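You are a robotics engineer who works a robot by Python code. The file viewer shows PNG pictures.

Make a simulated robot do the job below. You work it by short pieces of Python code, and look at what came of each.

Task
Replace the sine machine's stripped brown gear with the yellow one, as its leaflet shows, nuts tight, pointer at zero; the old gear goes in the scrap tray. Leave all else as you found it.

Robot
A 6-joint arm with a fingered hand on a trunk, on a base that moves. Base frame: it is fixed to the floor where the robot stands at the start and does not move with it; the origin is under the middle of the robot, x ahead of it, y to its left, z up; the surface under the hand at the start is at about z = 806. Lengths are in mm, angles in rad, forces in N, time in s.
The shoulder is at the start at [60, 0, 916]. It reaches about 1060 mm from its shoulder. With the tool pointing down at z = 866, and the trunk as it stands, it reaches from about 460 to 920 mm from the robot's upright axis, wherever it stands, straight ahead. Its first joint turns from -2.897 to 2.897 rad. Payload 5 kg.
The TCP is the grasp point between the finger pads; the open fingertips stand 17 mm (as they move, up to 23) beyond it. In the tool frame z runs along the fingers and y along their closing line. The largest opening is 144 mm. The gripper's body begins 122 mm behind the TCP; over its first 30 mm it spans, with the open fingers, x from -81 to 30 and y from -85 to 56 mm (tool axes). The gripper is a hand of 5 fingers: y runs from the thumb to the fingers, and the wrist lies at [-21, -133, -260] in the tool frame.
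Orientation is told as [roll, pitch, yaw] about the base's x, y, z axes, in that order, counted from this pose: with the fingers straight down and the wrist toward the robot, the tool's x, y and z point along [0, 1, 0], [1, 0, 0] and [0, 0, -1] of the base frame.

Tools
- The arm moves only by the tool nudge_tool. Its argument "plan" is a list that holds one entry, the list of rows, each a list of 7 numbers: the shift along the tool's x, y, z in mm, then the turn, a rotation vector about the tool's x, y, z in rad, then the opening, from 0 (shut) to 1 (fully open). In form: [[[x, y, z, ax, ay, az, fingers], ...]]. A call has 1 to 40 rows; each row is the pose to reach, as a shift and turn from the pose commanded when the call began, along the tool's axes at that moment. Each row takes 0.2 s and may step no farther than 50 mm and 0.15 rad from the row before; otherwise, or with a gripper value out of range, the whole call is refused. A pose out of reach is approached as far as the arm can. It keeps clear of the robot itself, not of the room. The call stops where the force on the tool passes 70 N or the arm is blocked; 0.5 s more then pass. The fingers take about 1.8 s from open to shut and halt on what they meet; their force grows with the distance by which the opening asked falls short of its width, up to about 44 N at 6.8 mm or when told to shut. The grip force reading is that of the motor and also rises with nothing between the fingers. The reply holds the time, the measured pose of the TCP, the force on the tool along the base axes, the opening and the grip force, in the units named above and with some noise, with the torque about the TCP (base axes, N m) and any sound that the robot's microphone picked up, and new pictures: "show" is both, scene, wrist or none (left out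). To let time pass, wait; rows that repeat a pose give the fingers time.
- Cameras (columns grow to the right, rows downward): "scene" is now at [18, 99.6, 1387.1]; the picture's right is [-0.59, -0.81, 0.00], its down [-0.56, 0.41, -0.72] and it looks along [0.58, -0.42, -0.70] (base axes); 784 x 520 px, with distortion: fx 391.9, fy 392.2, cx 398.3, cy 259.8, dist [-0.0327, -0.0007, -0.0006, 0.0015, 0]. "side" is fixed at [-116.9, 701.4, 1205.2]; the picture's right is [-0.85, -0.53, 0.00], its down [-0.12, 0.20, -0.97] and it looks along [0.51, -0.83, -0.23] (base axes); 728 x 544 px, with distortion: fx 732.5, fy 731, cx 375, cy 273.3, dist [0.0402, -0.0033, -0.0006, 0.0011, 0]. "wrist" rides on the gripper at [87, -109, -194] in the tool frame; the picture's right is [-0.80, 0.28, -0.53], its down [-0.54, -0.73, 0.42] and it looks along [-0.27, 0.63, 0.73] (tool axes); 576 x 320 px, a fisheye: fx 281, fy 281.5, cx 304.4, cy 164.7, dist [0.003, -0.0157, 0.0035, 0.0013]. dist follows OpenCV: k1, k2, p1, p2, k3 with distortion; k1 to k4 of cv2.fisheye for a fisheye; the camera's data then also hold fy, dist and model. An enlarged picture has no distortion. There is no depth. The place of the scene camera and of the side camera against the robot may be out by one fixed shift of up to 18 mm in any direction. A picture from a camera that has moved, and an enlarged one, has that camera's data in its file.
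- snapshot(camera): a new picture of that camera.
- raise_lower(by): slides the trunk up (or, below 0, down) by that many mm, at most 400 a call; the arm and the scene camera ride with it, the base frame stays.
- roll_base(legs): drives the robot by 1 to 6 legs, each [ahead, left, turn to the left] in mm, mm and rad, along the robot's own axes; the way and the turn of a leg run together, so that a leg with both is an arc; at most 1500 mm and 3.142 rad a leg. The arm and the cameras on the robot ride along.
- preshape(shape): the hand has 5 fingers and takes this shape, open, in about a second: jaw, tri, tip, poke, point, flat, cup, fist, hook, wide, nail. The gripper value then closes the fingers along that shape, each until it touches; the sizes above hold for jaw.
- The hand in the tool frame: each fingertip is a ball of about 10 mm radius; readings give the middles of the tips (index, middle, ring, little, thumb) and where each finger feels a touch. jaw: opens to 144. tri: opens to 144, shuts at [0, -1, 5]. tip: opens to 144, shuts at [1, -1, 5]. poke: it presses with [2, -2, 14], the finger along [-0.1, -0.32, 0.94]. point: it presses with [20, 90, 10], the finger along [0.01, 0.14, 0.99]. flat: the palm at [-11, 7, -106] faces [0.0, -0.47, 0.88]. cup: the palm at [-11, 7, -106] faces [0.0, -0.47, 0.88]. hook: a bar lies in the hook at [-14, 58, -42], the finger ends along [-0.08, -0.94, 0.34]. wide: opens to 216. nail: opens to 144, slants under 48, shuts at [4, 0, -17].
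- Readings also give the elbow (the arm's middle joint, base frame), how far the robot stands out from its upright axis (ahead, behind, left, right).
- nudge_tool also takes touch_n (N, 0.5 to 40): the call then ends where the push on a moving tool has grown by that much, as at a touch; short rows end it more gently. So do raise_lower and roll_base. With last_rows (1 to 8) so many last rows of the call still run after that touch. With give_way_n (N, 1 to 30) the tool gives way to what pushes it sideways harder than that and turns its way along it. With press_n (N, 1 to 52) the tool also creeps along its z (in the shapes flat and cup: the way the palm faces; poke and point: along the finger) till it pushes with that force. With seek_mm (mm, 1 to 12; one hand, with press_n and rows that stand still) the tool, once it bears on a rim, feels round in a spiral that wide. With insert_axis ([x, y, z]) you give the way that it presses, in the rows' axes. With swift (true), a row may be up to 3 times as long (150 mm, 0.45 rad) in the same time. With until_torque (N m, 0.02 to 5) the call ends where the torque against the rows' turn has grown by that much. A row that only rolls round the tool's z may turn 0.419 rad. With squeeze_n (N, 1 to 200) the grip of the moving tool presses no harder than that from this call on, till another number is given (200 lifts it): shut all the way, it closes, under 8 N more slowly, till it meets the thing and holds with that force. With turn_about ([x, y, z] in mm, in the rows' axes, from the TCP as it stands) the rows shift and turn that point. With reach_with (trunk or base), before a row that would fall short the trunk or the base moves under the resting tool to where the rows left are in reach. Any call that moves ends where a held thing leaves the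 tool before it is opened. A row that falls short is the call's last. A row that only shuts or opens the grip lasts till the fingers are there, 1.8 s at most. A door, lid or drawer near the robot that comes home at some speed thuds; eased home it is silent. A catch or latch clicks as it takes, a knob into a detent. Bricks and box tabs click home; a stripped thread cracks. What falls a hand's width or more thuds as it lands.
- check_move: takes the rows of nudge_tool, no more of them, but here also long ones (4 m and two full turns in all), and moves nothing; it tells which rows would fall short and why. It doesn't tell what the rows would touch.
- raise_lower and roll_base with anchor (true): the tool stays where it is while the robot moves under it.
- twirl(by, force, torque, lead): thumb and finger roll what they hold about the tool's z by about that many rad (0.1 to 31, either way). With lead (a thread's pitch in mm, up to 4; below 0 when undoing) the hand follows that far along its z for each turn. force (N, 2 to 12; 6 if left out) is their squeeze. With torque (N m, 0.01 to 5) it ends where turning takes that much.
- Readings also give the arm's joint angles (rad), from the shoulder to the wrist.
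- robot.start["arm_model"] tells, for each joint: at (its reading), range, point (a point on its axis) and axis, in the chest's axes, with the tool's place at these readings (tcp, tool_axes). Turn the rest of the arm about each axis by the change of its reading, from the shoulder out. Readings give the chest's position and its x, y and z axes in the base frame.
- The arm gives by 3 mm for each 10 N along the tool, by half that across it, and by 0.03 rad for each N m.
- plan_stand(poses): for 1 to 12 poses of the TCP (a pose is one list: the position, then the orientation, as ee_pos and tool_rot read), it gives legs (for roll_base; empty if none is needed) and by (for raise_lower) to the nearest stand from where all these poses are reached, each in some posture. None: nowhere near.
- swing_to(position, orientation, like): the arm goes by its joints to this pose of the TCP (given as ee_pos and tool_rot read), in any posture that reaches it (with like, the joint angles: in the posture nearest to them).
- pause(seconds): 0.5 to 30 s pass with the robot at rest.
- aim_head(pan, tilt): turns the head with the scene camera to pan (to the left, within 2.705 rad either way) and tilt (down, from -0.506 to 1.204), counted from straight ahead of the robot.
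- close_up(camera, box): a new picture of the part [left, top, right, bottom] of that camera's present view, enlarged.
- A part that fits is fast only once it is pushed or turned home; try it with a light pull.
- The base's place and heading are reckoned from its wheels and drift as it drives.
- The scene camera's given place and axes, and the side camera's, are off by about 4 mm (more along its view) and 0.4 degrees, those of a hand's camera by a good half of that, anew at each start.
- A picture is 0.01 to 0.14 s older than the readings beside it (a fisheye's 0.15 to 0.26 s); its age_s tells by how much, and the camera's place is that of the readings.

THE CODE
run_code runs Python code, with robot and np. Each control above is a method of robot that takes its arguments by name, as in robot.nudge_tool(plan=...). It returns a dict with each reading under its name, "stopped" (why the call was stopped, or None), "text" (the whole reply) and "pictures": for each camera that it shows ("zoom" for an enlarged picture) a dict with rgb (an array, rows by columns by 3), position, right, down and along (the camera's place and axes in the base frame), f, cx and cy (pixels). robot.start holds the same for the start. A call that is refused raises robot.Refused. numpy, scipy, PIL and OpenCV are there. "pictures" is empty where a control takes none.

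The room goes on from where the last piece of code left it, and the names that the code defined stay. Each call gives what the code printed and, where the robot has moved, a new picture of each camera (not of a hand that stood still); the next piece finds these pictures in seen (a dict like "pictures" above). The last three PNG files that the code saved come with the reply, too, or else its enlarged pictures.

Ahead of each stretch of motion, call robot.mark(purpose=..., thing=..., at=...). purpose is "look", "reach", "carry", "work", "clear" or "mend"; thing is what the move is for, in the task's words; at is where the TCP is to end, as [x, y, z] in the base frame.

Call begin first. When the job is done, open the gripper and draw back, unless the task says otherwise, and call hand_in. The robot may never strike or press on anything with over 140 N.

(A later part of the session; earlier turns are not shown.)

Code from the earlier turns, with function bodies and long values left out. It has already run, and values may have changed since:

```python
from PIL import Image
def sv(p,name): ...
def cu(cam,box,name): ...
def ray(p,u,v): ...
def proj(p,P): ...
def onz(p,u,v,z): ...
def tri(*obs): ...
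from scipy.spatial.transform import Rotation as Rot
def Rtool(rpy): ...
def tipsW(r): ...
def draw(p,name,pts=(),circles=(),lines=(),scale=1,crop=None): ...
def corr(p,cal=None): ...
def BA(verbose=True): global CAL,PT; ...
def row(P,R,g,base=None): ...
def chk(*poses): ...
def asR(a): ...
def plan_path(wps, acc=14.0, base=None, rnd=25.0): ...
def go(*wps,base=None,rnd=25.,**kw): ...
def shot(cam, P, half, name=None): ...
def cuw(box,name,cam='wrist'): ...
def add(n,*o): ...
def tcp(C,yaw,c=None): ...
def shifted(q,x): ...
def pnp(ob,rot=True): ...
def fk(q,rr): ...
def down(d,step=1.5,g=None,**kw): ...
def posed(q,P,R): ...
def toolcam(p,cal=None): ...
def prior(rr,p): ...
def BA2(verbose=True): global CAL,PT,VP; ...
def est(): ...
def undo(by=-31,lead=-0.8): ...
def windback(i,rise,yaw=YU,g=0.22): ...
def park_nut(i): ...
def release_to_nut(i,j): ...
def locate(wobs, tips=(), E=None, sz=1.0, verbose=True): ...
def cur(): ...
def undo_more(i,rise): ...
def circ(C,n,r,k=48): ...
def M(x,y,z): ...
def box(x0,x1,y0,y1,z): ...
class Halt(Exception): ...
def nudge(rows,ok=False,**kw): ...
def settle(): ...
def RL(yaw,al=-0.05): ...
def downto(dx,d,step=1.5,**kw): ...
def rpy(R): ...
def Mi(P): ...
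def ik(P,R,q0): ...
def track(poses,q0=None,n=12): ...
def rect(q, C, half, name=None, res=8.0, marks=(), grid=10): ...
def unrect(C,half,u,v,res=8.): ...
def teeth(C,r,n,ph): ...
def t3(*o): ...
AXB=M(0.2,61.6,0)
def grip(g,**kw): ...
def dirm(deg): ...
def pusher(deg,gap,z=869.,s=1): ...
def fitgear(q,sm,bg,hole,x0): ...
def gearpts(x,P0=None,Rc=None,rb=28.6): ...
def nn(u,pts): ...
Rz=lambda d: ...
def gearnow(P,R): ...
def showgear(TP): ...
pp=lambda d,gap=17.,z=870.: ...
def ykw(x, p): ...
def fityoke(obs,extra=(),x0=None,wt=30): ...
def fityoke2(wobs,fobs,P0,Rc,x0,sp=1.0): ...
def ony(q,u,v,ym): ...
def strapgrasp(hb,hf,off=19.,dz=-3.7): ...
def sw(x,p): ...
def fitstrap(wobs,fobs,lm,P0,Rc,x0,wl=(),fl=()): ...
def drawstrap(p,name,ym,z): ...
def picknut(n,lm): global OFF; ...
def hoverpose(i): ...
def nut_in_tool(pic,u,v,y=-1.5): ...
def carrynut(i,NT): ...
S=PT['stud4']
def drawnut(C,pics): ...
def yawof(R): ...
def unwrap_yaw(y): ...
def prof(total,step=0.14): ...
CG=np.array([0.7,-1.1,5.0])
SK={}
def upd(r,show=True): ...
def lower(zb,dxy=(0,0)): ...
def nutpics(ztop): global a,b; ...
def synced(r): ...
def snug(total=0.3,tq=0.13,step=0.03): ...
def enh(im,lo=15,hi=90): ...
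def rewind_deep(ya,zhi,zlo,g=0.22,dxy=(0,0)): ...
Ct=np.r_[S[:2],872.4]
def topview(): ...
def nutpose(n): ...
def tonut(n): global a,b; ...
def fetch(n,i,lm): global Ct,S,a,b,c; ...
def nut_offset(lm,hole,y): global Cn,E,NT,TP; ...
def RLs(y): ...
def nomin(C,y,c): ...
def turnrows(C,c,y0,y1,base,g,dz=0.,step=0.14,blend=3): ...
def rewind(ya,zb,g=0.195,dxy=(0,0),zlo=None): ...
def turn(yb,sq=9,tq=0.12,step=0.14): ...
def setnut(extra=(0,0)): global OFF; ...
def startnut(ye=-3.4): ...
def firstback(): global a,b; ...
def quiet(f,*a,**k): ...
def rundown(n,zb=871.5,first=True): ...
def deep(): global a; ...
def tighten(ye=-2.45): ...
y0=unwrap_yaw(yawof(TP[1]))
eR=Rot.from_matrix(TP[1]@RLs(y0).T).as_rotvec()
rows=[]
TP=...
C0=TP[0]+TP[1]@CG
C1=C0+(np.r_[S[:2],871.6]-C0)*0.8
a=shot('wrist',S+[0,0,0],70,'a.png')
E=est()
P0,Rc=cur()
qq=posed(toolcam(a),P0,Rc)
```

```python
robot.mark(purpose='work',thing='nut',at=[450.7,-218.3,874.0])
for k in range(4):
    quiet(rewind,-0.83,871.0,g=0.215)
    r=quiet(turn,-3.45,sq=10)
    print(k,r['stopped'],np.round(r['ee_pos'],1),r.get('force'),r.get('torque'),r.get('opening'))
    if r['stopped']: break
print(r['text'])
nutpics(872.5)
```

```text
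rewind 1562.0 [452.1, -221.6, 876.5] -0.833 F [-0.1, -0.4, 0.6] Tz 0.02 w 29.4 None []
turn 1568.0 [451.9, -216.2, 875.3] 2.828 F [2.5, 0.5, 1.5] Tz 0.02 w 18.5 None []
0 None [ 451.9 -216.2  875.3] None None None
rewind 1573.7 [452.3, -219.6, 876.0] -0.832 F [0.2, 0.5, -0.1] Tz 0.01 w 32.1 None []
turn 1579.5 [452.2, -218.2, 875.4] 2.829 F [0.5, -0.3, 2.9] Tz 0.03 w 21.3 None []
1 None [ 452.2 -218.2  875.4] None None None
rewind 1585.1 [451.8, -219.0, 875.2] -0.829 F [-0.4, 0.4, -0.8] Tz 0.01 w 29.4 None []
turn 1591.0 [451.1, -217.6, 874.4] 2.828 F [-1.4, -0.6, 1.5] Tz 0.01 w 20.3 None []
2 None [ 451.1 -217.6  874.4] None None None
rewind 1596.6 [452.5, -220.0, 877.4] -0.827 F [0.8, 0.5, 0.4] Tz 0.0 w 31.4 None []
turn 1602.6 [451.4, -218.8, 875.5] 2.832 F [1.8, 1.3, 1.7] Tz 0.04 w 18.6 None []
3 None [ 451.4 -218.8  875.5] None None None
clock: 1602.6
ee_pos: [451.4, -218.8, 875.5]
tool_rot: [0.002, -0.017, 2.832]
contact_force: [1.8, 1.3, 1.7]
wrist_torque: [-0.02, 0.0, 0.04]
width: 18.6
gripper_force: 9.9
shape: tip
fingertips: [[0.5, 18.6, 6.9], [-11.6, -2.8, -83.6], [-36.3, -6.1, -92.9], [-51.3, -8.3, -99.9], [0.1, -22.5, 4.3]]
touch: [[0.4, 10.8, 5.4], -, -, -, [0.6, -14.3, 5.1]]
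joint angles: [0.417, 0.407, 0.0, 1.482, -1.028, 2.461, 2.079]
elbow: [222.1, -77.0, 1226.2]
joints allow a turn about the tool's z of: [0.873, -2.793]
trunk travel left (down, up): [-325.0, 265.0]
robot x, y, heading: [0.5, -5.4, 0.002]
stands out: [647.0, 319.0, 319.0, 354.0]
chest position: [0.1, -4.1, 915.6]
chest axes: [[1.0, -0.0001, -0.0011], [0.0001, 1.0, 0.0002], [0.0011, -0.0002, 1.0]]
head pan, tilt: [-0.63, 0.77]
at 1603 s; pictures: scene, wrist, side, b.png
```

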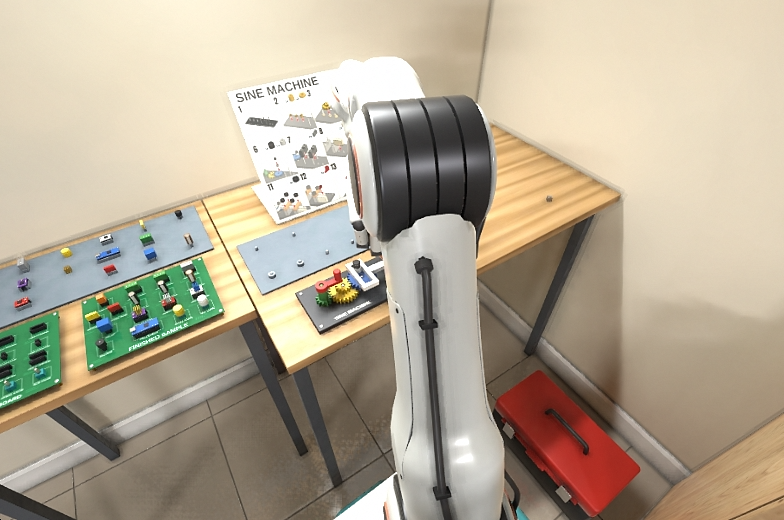

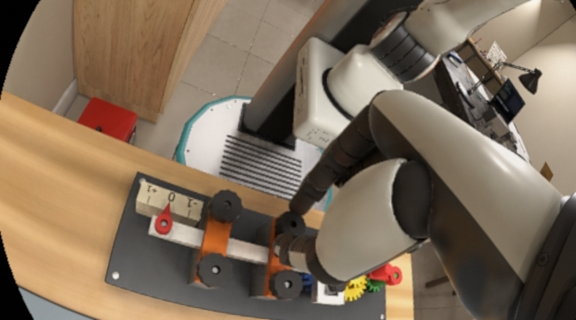

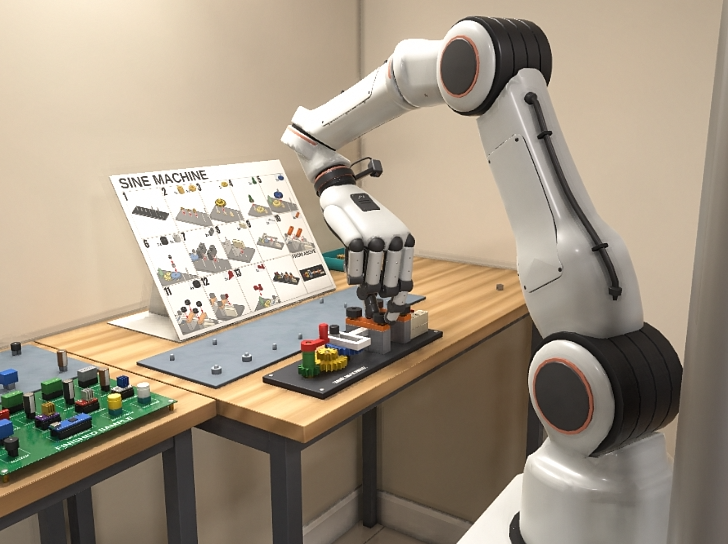

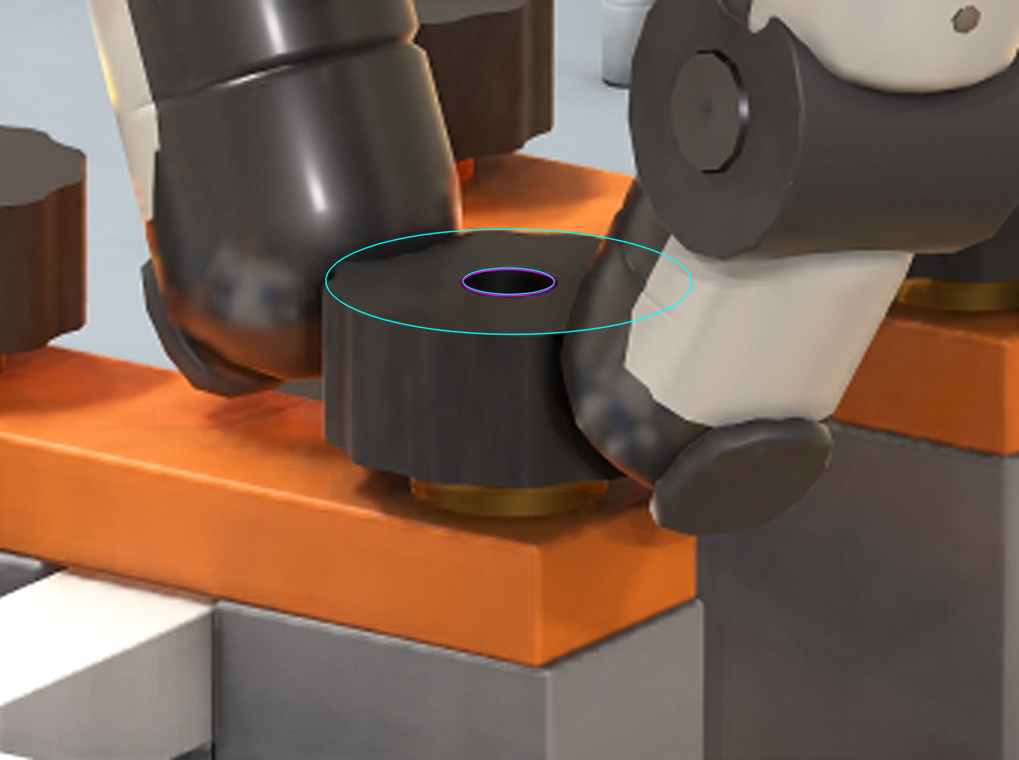

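```python
deep()
b=shot('side',S+[0,0,-3],24,'b.png')
```

```text
rewind 1608.2 [453.3, -220.5, 874.7] -0.883 F [0.4, 0.6, -0.4] Tz -0.01 w 30.1 None []
settled [ 451.54 -219.91  874.97] mean F [0.03, -0.08, 0.19]
[285.64 260.1 ] [ 0.71 -0.42 -2.45]
at 1609 s; pictures: scene, wrist, side, a.png, b.png
```

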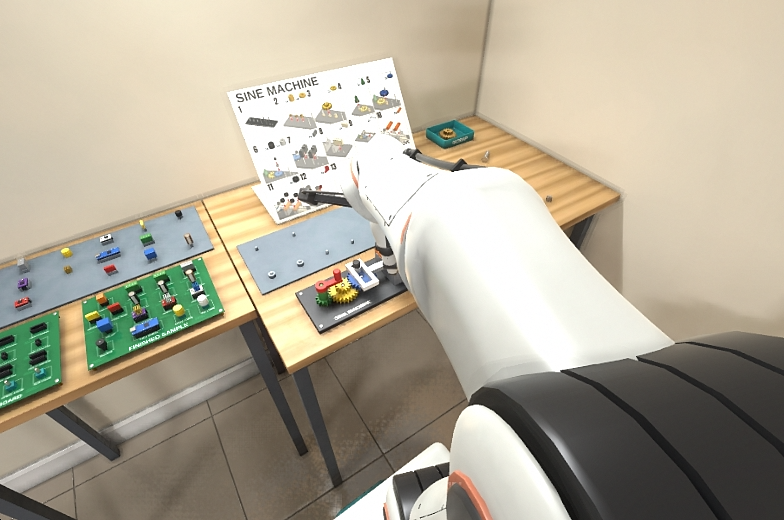

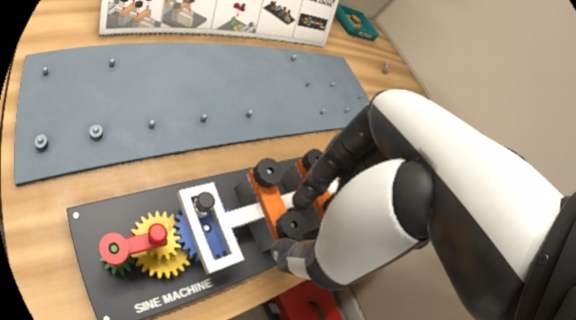

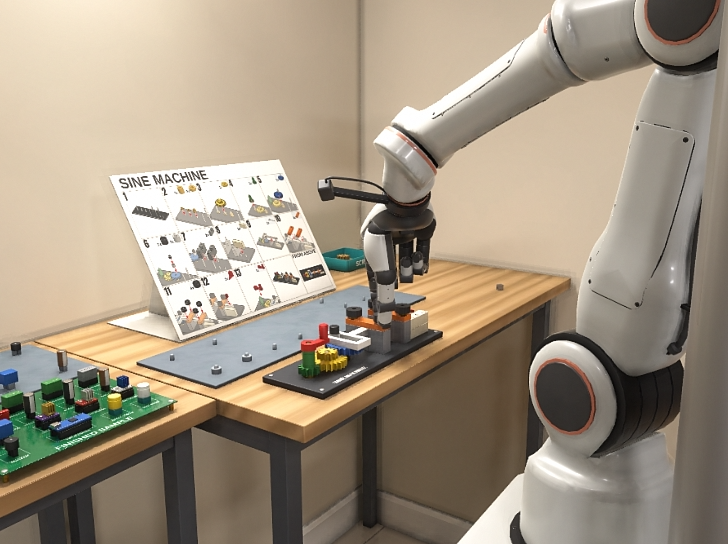

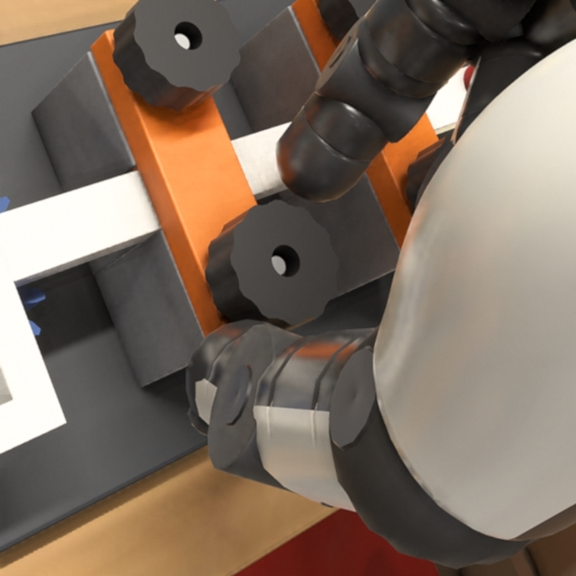

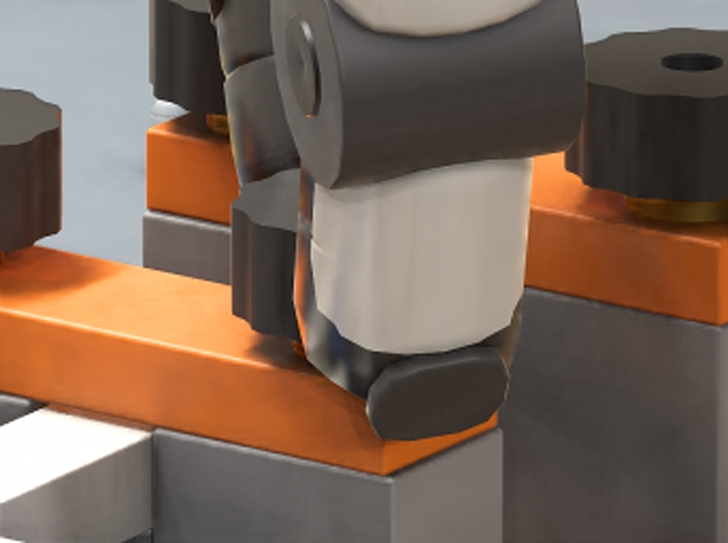

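```python
C,y=SK['C'],SK['y'];base=nomin(C,y,CG)
Cn=C+np.array([-0.5,0.3,-1.3])
r=nudge([row(*nomin(Cn,y,CG),0.195,base)]);SK.update(C=Cn)
P0,Rc=cur();print(P0+Rc@CG-Ct)
r=tighten()
print(r['text'])
nutpics(872.4)
```

```text
t 1609.3 pos [452.5, -219.6, 873.2] rot [-0.001, -0.02, -0.882] F [0.1, -0.5, -0.6] Tq [0.04, -0.02, 0.01] w 26.3 gf 0.1 stop None
[ 0.24 -0.38 -3.93]
t 1610.4 pos [450.9, -220.9, 872.2] rot [-0.001, -0.02, -0.882] F [-0.9, -0.8, -0.4] Tq [0.03, -0.02, 0.02] w 17.2 gf 31.3 stop None
    mean force: [-0.45, -0.31, 0.16]
    touch: [[1.1, 12.0, 6.4], -, -, -, [0.8, -14.3, 3.9]]
t 1617.5 pos [447.3, -214.9, 871.3] rot [-0.005, -0.016, -2.253] F [-6.0, 3.8, 1.7] Tq [0.0, 0.03, 0.29] w 16.4 gf 31.9 stop stopped in row 22: the torque grew by the amount asked; the commanded pose is now the measured one
    touch: [[2.3, 12.0, 5.7], -, -, -, [4.0, -12.3, 4.2]]
settled [ 445.42 -214.61  872.09] mean F [-5.69, 2.84, 1.82]
t 1618.0 pos [447.3, -214.9, 871.4] rot [-0.005, -0.016, -2.251] F [-5.8, 2.9, 2.0] Tq [0.0, 0.02, 0.27] w 15.8 gf 31.7 stop None
    mean force: [-5.69, 2.84, 1.82]
    touch: [[1.8, 12.3, 5.2], -, -, -, [3.9, -12.8, 3.8]]
clock: 1618.0
ee_pos: [447.3, -214.9, 871.4]
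tool_rot: [-0.005, -0.016, -2.251]
contact_force: [-5.8, 2.9, 2.0]
mean force: [-5.69, 2.84, 1.82]
wrist_torque: [0.0, 0.02, 0.27]
width: 15.8
gripper_force: 31.7
shape: tip
fingertips: [[0.6, 18.7, 6.1], [-11.4, -3.0, -84.1], [-35.9, -6.3, -94.6], [-53.7, -7.0, -100.9], [0.8, -20.4, 3.1]]
touch: [[1.8, 12.3, 5.2], -, -, -, [3.9, -12.8, 3.8]]
joint angles: [0.197, 0.108, 0.0, 1.887, -1.147, 1.824, 1.623]
elbow: [132.7, -19.1, 1261.9]
trunk travel left (down, up): [-325.0, 265.0]
robot x, y, heading: [0.5, -5.4, 0.002]
stands out: [616.0, 319.0, 319.0, 319.0]
chest position: [1.0, -3.6, 915.1]
chest axes: [[1.0, -0.0002, -0.0003], [0.0002, 1.0, -0.0003], [0.0003, 0.0003, 1.0]]
head pan, tilt: [-0.63, 0.77]
at 1618 s; pictures: scene, wrist, side, b.png
```

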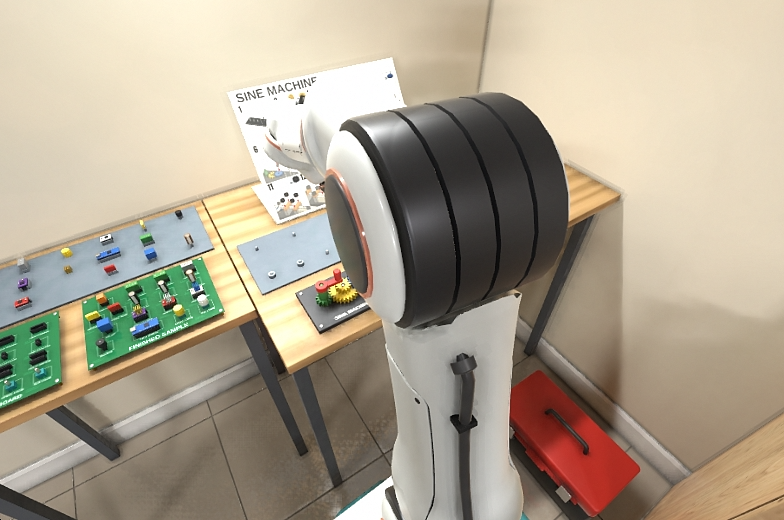

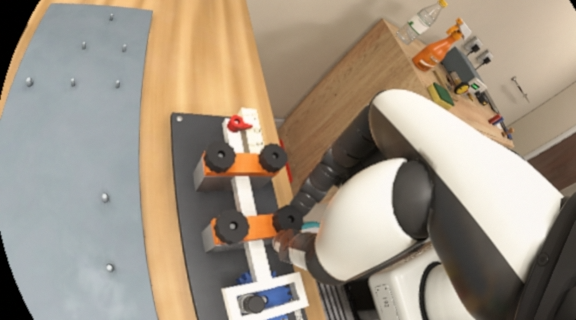

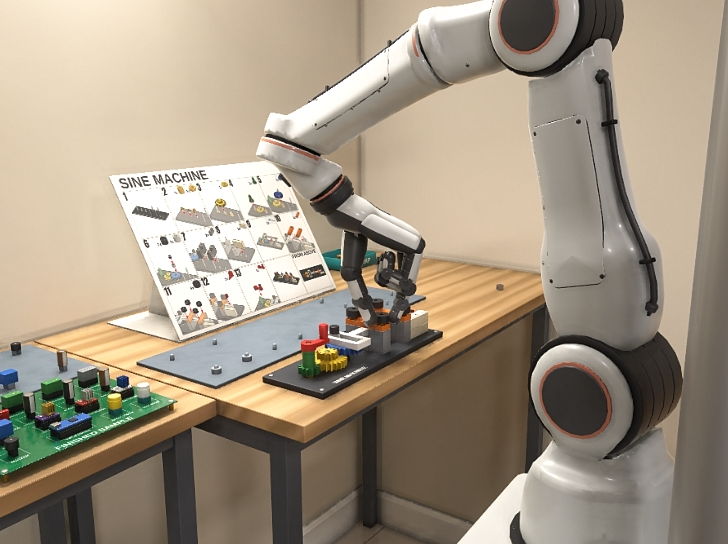

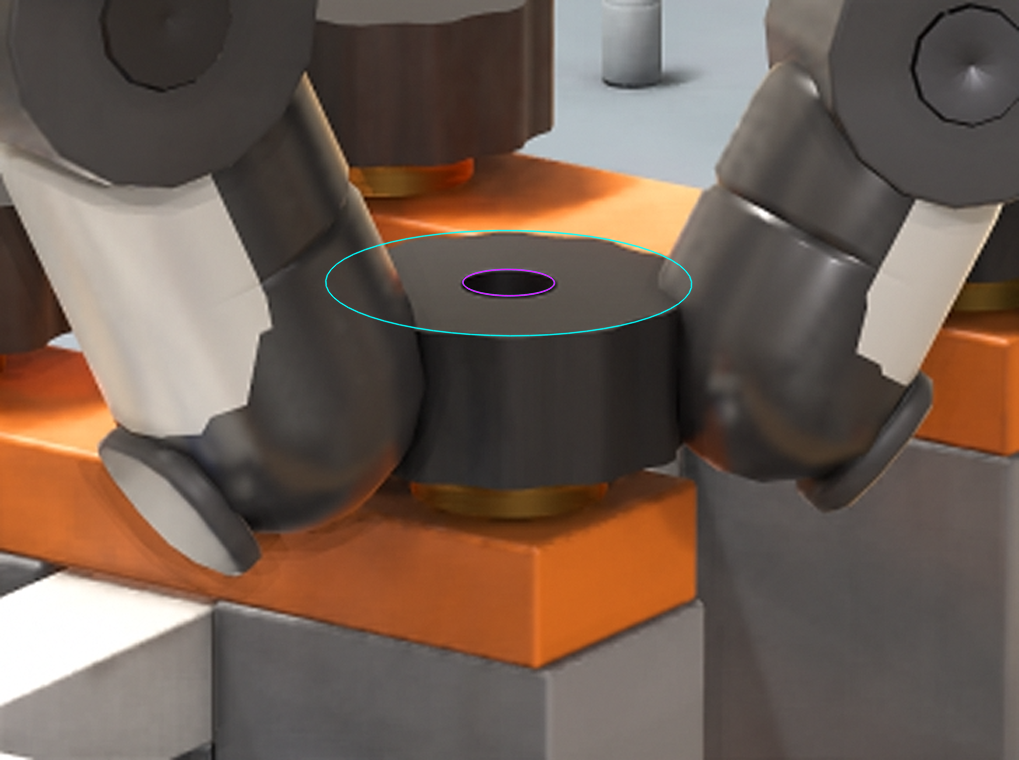

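```python
a=shot('wrist',Ct+[4,6,-8],40,'a.png')
b=shot('side',np.array([463,-200,860.]),16,'b.png')
```

```text
at 1618 s; pictures: a.png, b.png
```

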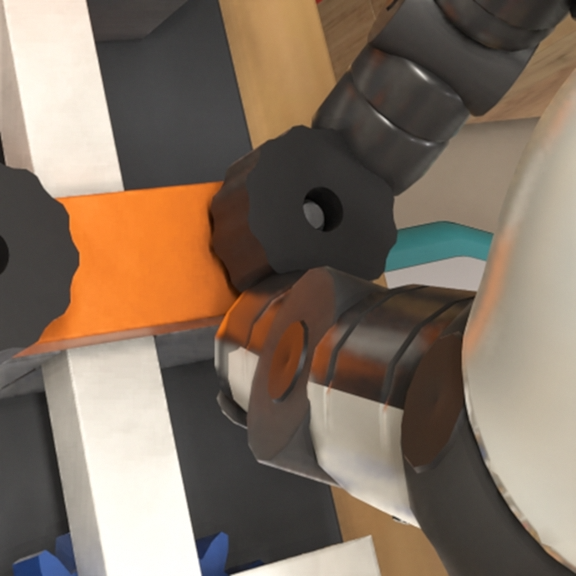

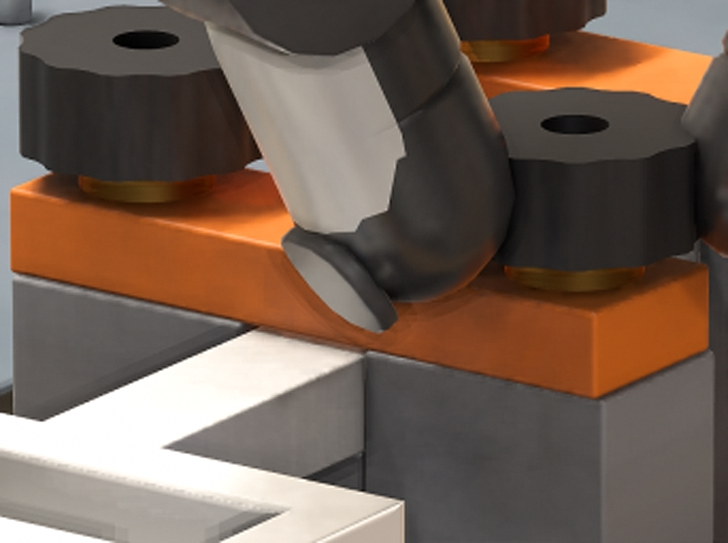

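```python
a=shot('wrist',M(-10,-103,852),35,'a.png')
b=shot('side',M(-10,-103,852),35,'b.png')
```

```text
at 1618 s; pictures: a.png, b.png
```

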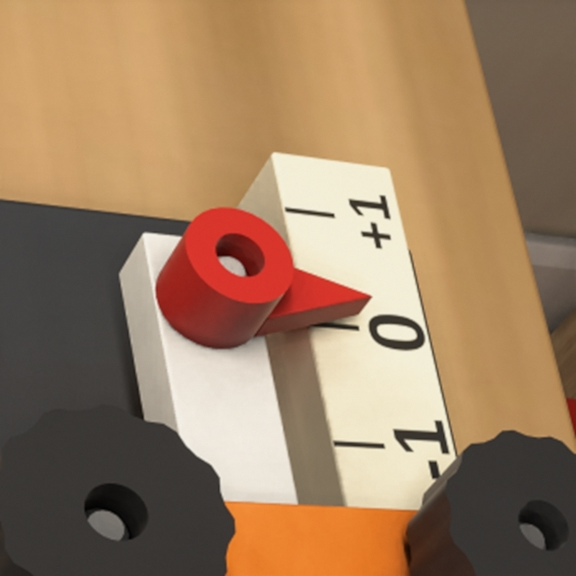

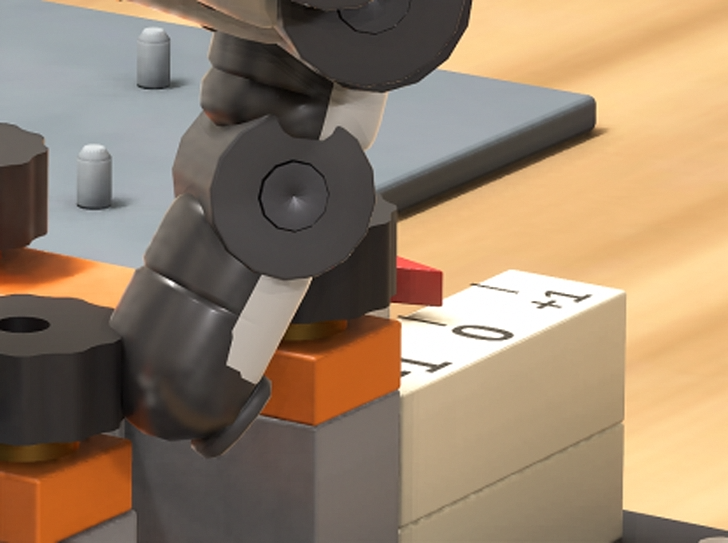

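```python
P0,Rc=cur();qa=posed(toolcam(a),P0,Rc);qb=corr(b)
for nm,ua,ub in (('tip top',(371,297),(441,271)),('0 end',(359,328),(447,322)),('+1 end',(334,215),(519,290)),('-1 end',(384,446),(0,0))):
    if ub!=(0,0):
        try:
            X=tri((qa,*ua),(qb,*ub))
        except Exception as e:
            X=e
        print(nm,X)
    print(nm,'z846',Mi(onz(qa,*ua,846.)))
```

```text
tip top (array([ 450.99, -321.5 ,  853.3 ]), array([0.14, 0.14]))
tip top z846 [ -25.49 -108.    846.  ]
0 end (array([ 449.81, -320.95,  846.7 ]), array([0.29, 0.29]))
0 end z846 [ -22.65 -102.81  846.  ]
+1 end (array([ 449.12, -338.99,  846.63]), array([0.25, 0.25]))
+1 end z846 [ -22.56 -120.89  846.  ]
-1 end z846 [-22.57 -84.72 846.  ]
at 1618 s; pictures: none, as the robot has not moved
```

```python
Pend=np.array([440.,-352.,1000.])
P0,Rc=cur()
rows=plan_path([(P0+[0,0,50],None,0.21,22),(Pend,None,1.0,40)])
print(len(rows),robot.check_move(plan=[[list(map(float,x)) for x in rows]])['text'][:400])
robot.mark(purpose='clear',thing='nut',at=Pend.tolist())
grip(0.21)
P0,Rc=cur()
r=go((P0+[0,0,50],None,0.21,22),(Pend,None,1.0,40))
settle()
a=shot('wrist',M(-10,-103,852),35,'a.png')
b=shot('side',M(0,0,850),150,'b.png')
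```

```text
9 every row is in reach
fingertips at the last pose, as now bent (base frame): [[431.0, -369.0, 994.0], [435.0, -343.0, 1083.0], [418.0, -325.0, 1093.0], [406.0, -314.0, 1100.0], [455.0, -339.0, 995.0]]
t 1619.9 pos [447.8, -215.5, 871.0] rot [-0.005, -0.016, -2.251] F [-0.9, 0.4, 0.3] Tq [0.03, -0.01, -0.03] w 30.7 gf 0.0 stop None
    mean force: [-2.8, 2.5, 0.94]
t 1622.4 pos [440.1, -354.2, 1000.0] rot [-0.005, -0.014, -2.262] F [0.1, 1.3, -0.2] Tq [0.01, 0.02, -0.01] w 122.7 gf 0.1 stop None
settled [ 437.72 -354.28 1000.61] mean F [0.08, -0.13, 0.18]
at 1623 s; pictures: scene, wrist, side, a.png, b.png
```

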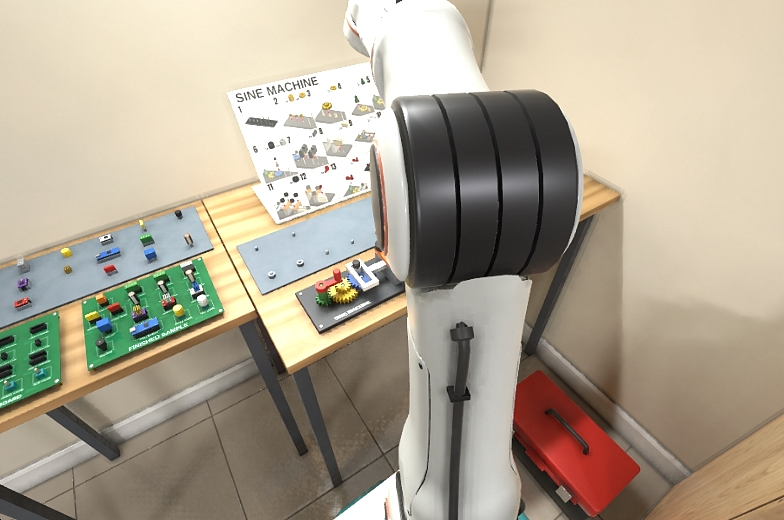

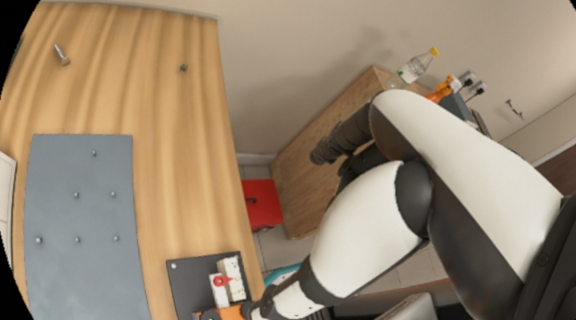

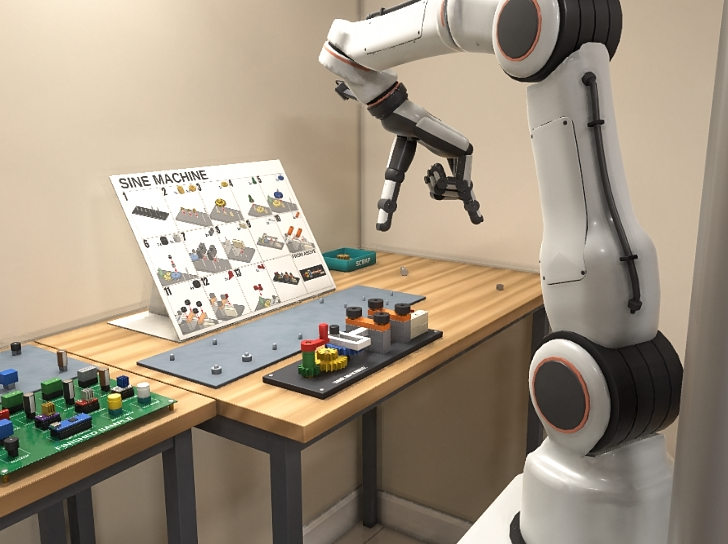

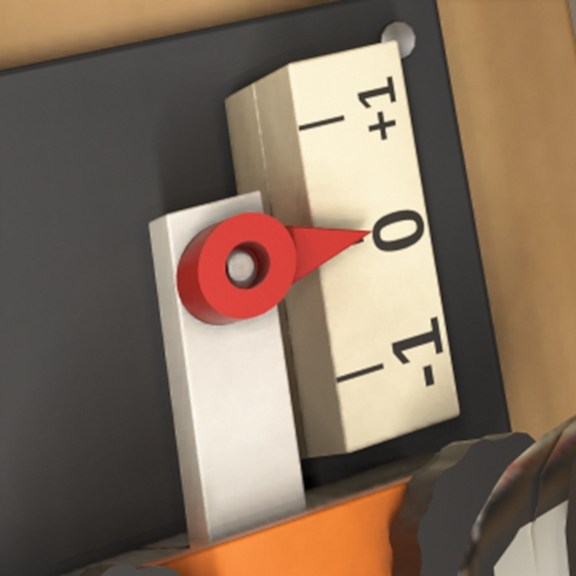

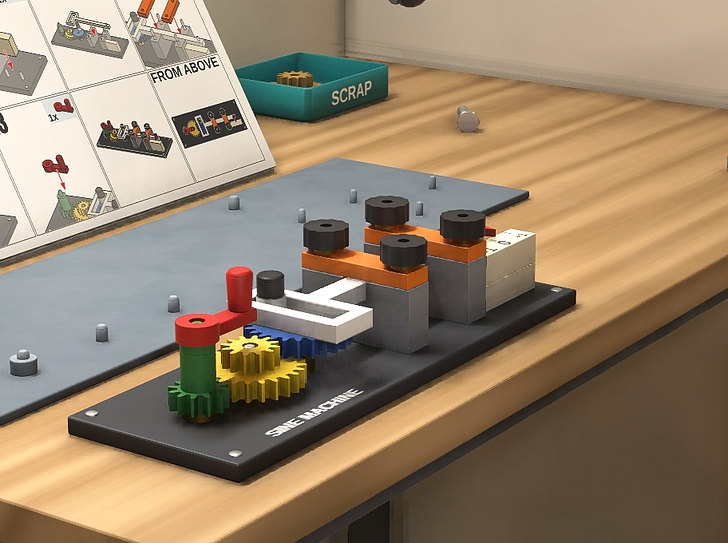

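```python
s0=robot.start['pictures'];print(list(s0))
now=robot.snapshot(camera='side')['pictures']['side']['rgb']
if 'side' in s0:
    Image.fromarray(np.vstack([s0['side']['rgb'][150:500],now[150:500]])).resize((1310,1260),Image.LANCZOS).save('a.png')
z=robot.close_up(camera='side',box=[235,190,340,300])['pictures']['zoom']['rgb'];Image.fromarray(z).save('b.png')
z=robot.close_up(camera='side',box=[285,290,435,390])['pictures']['zoom']['rgb'];Image.fromarray(z).save('c.png')
```

```text
['scene', 'wrist', 'side']
at 1626 s; pictures: a.png, b.png, c.png
```

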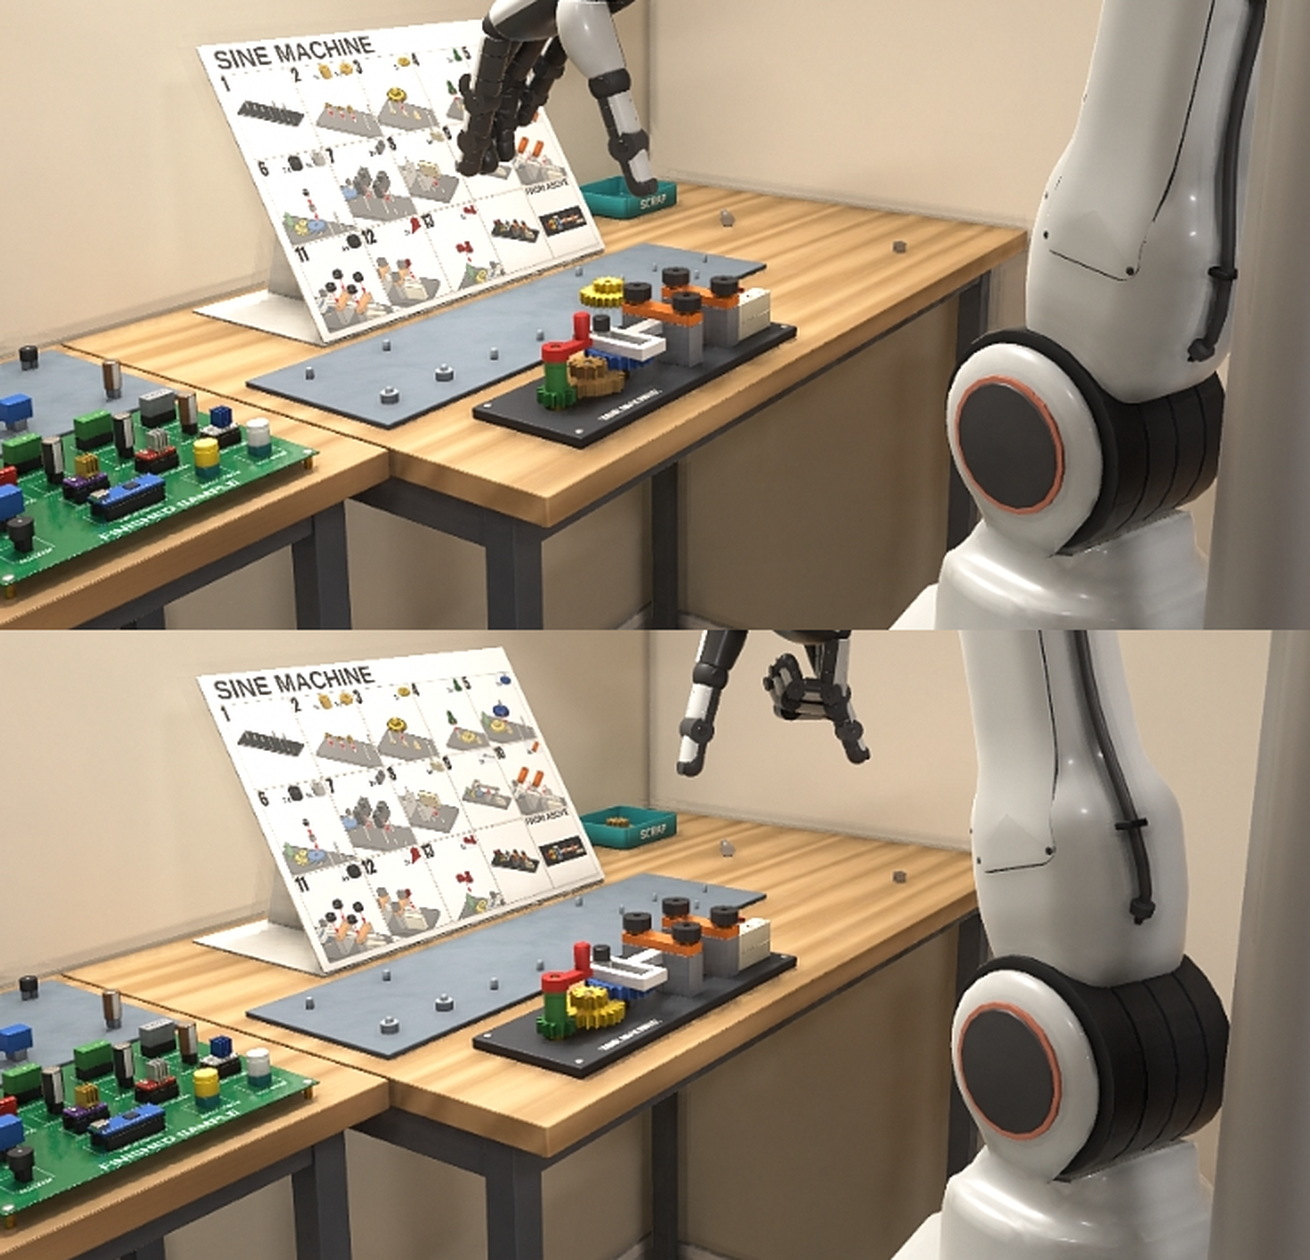

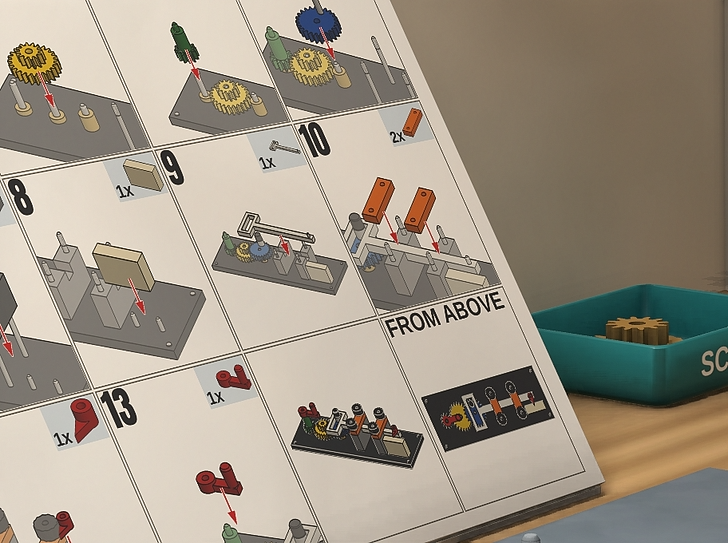

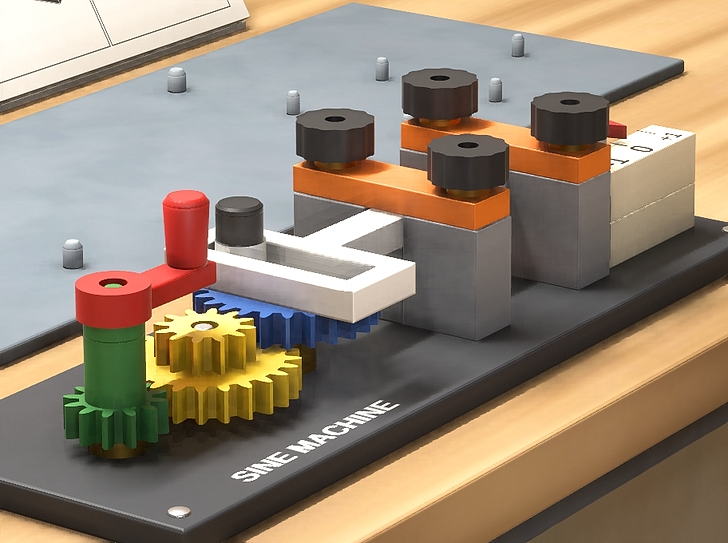

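Request:
hand_in()

```text
Handed in.
```

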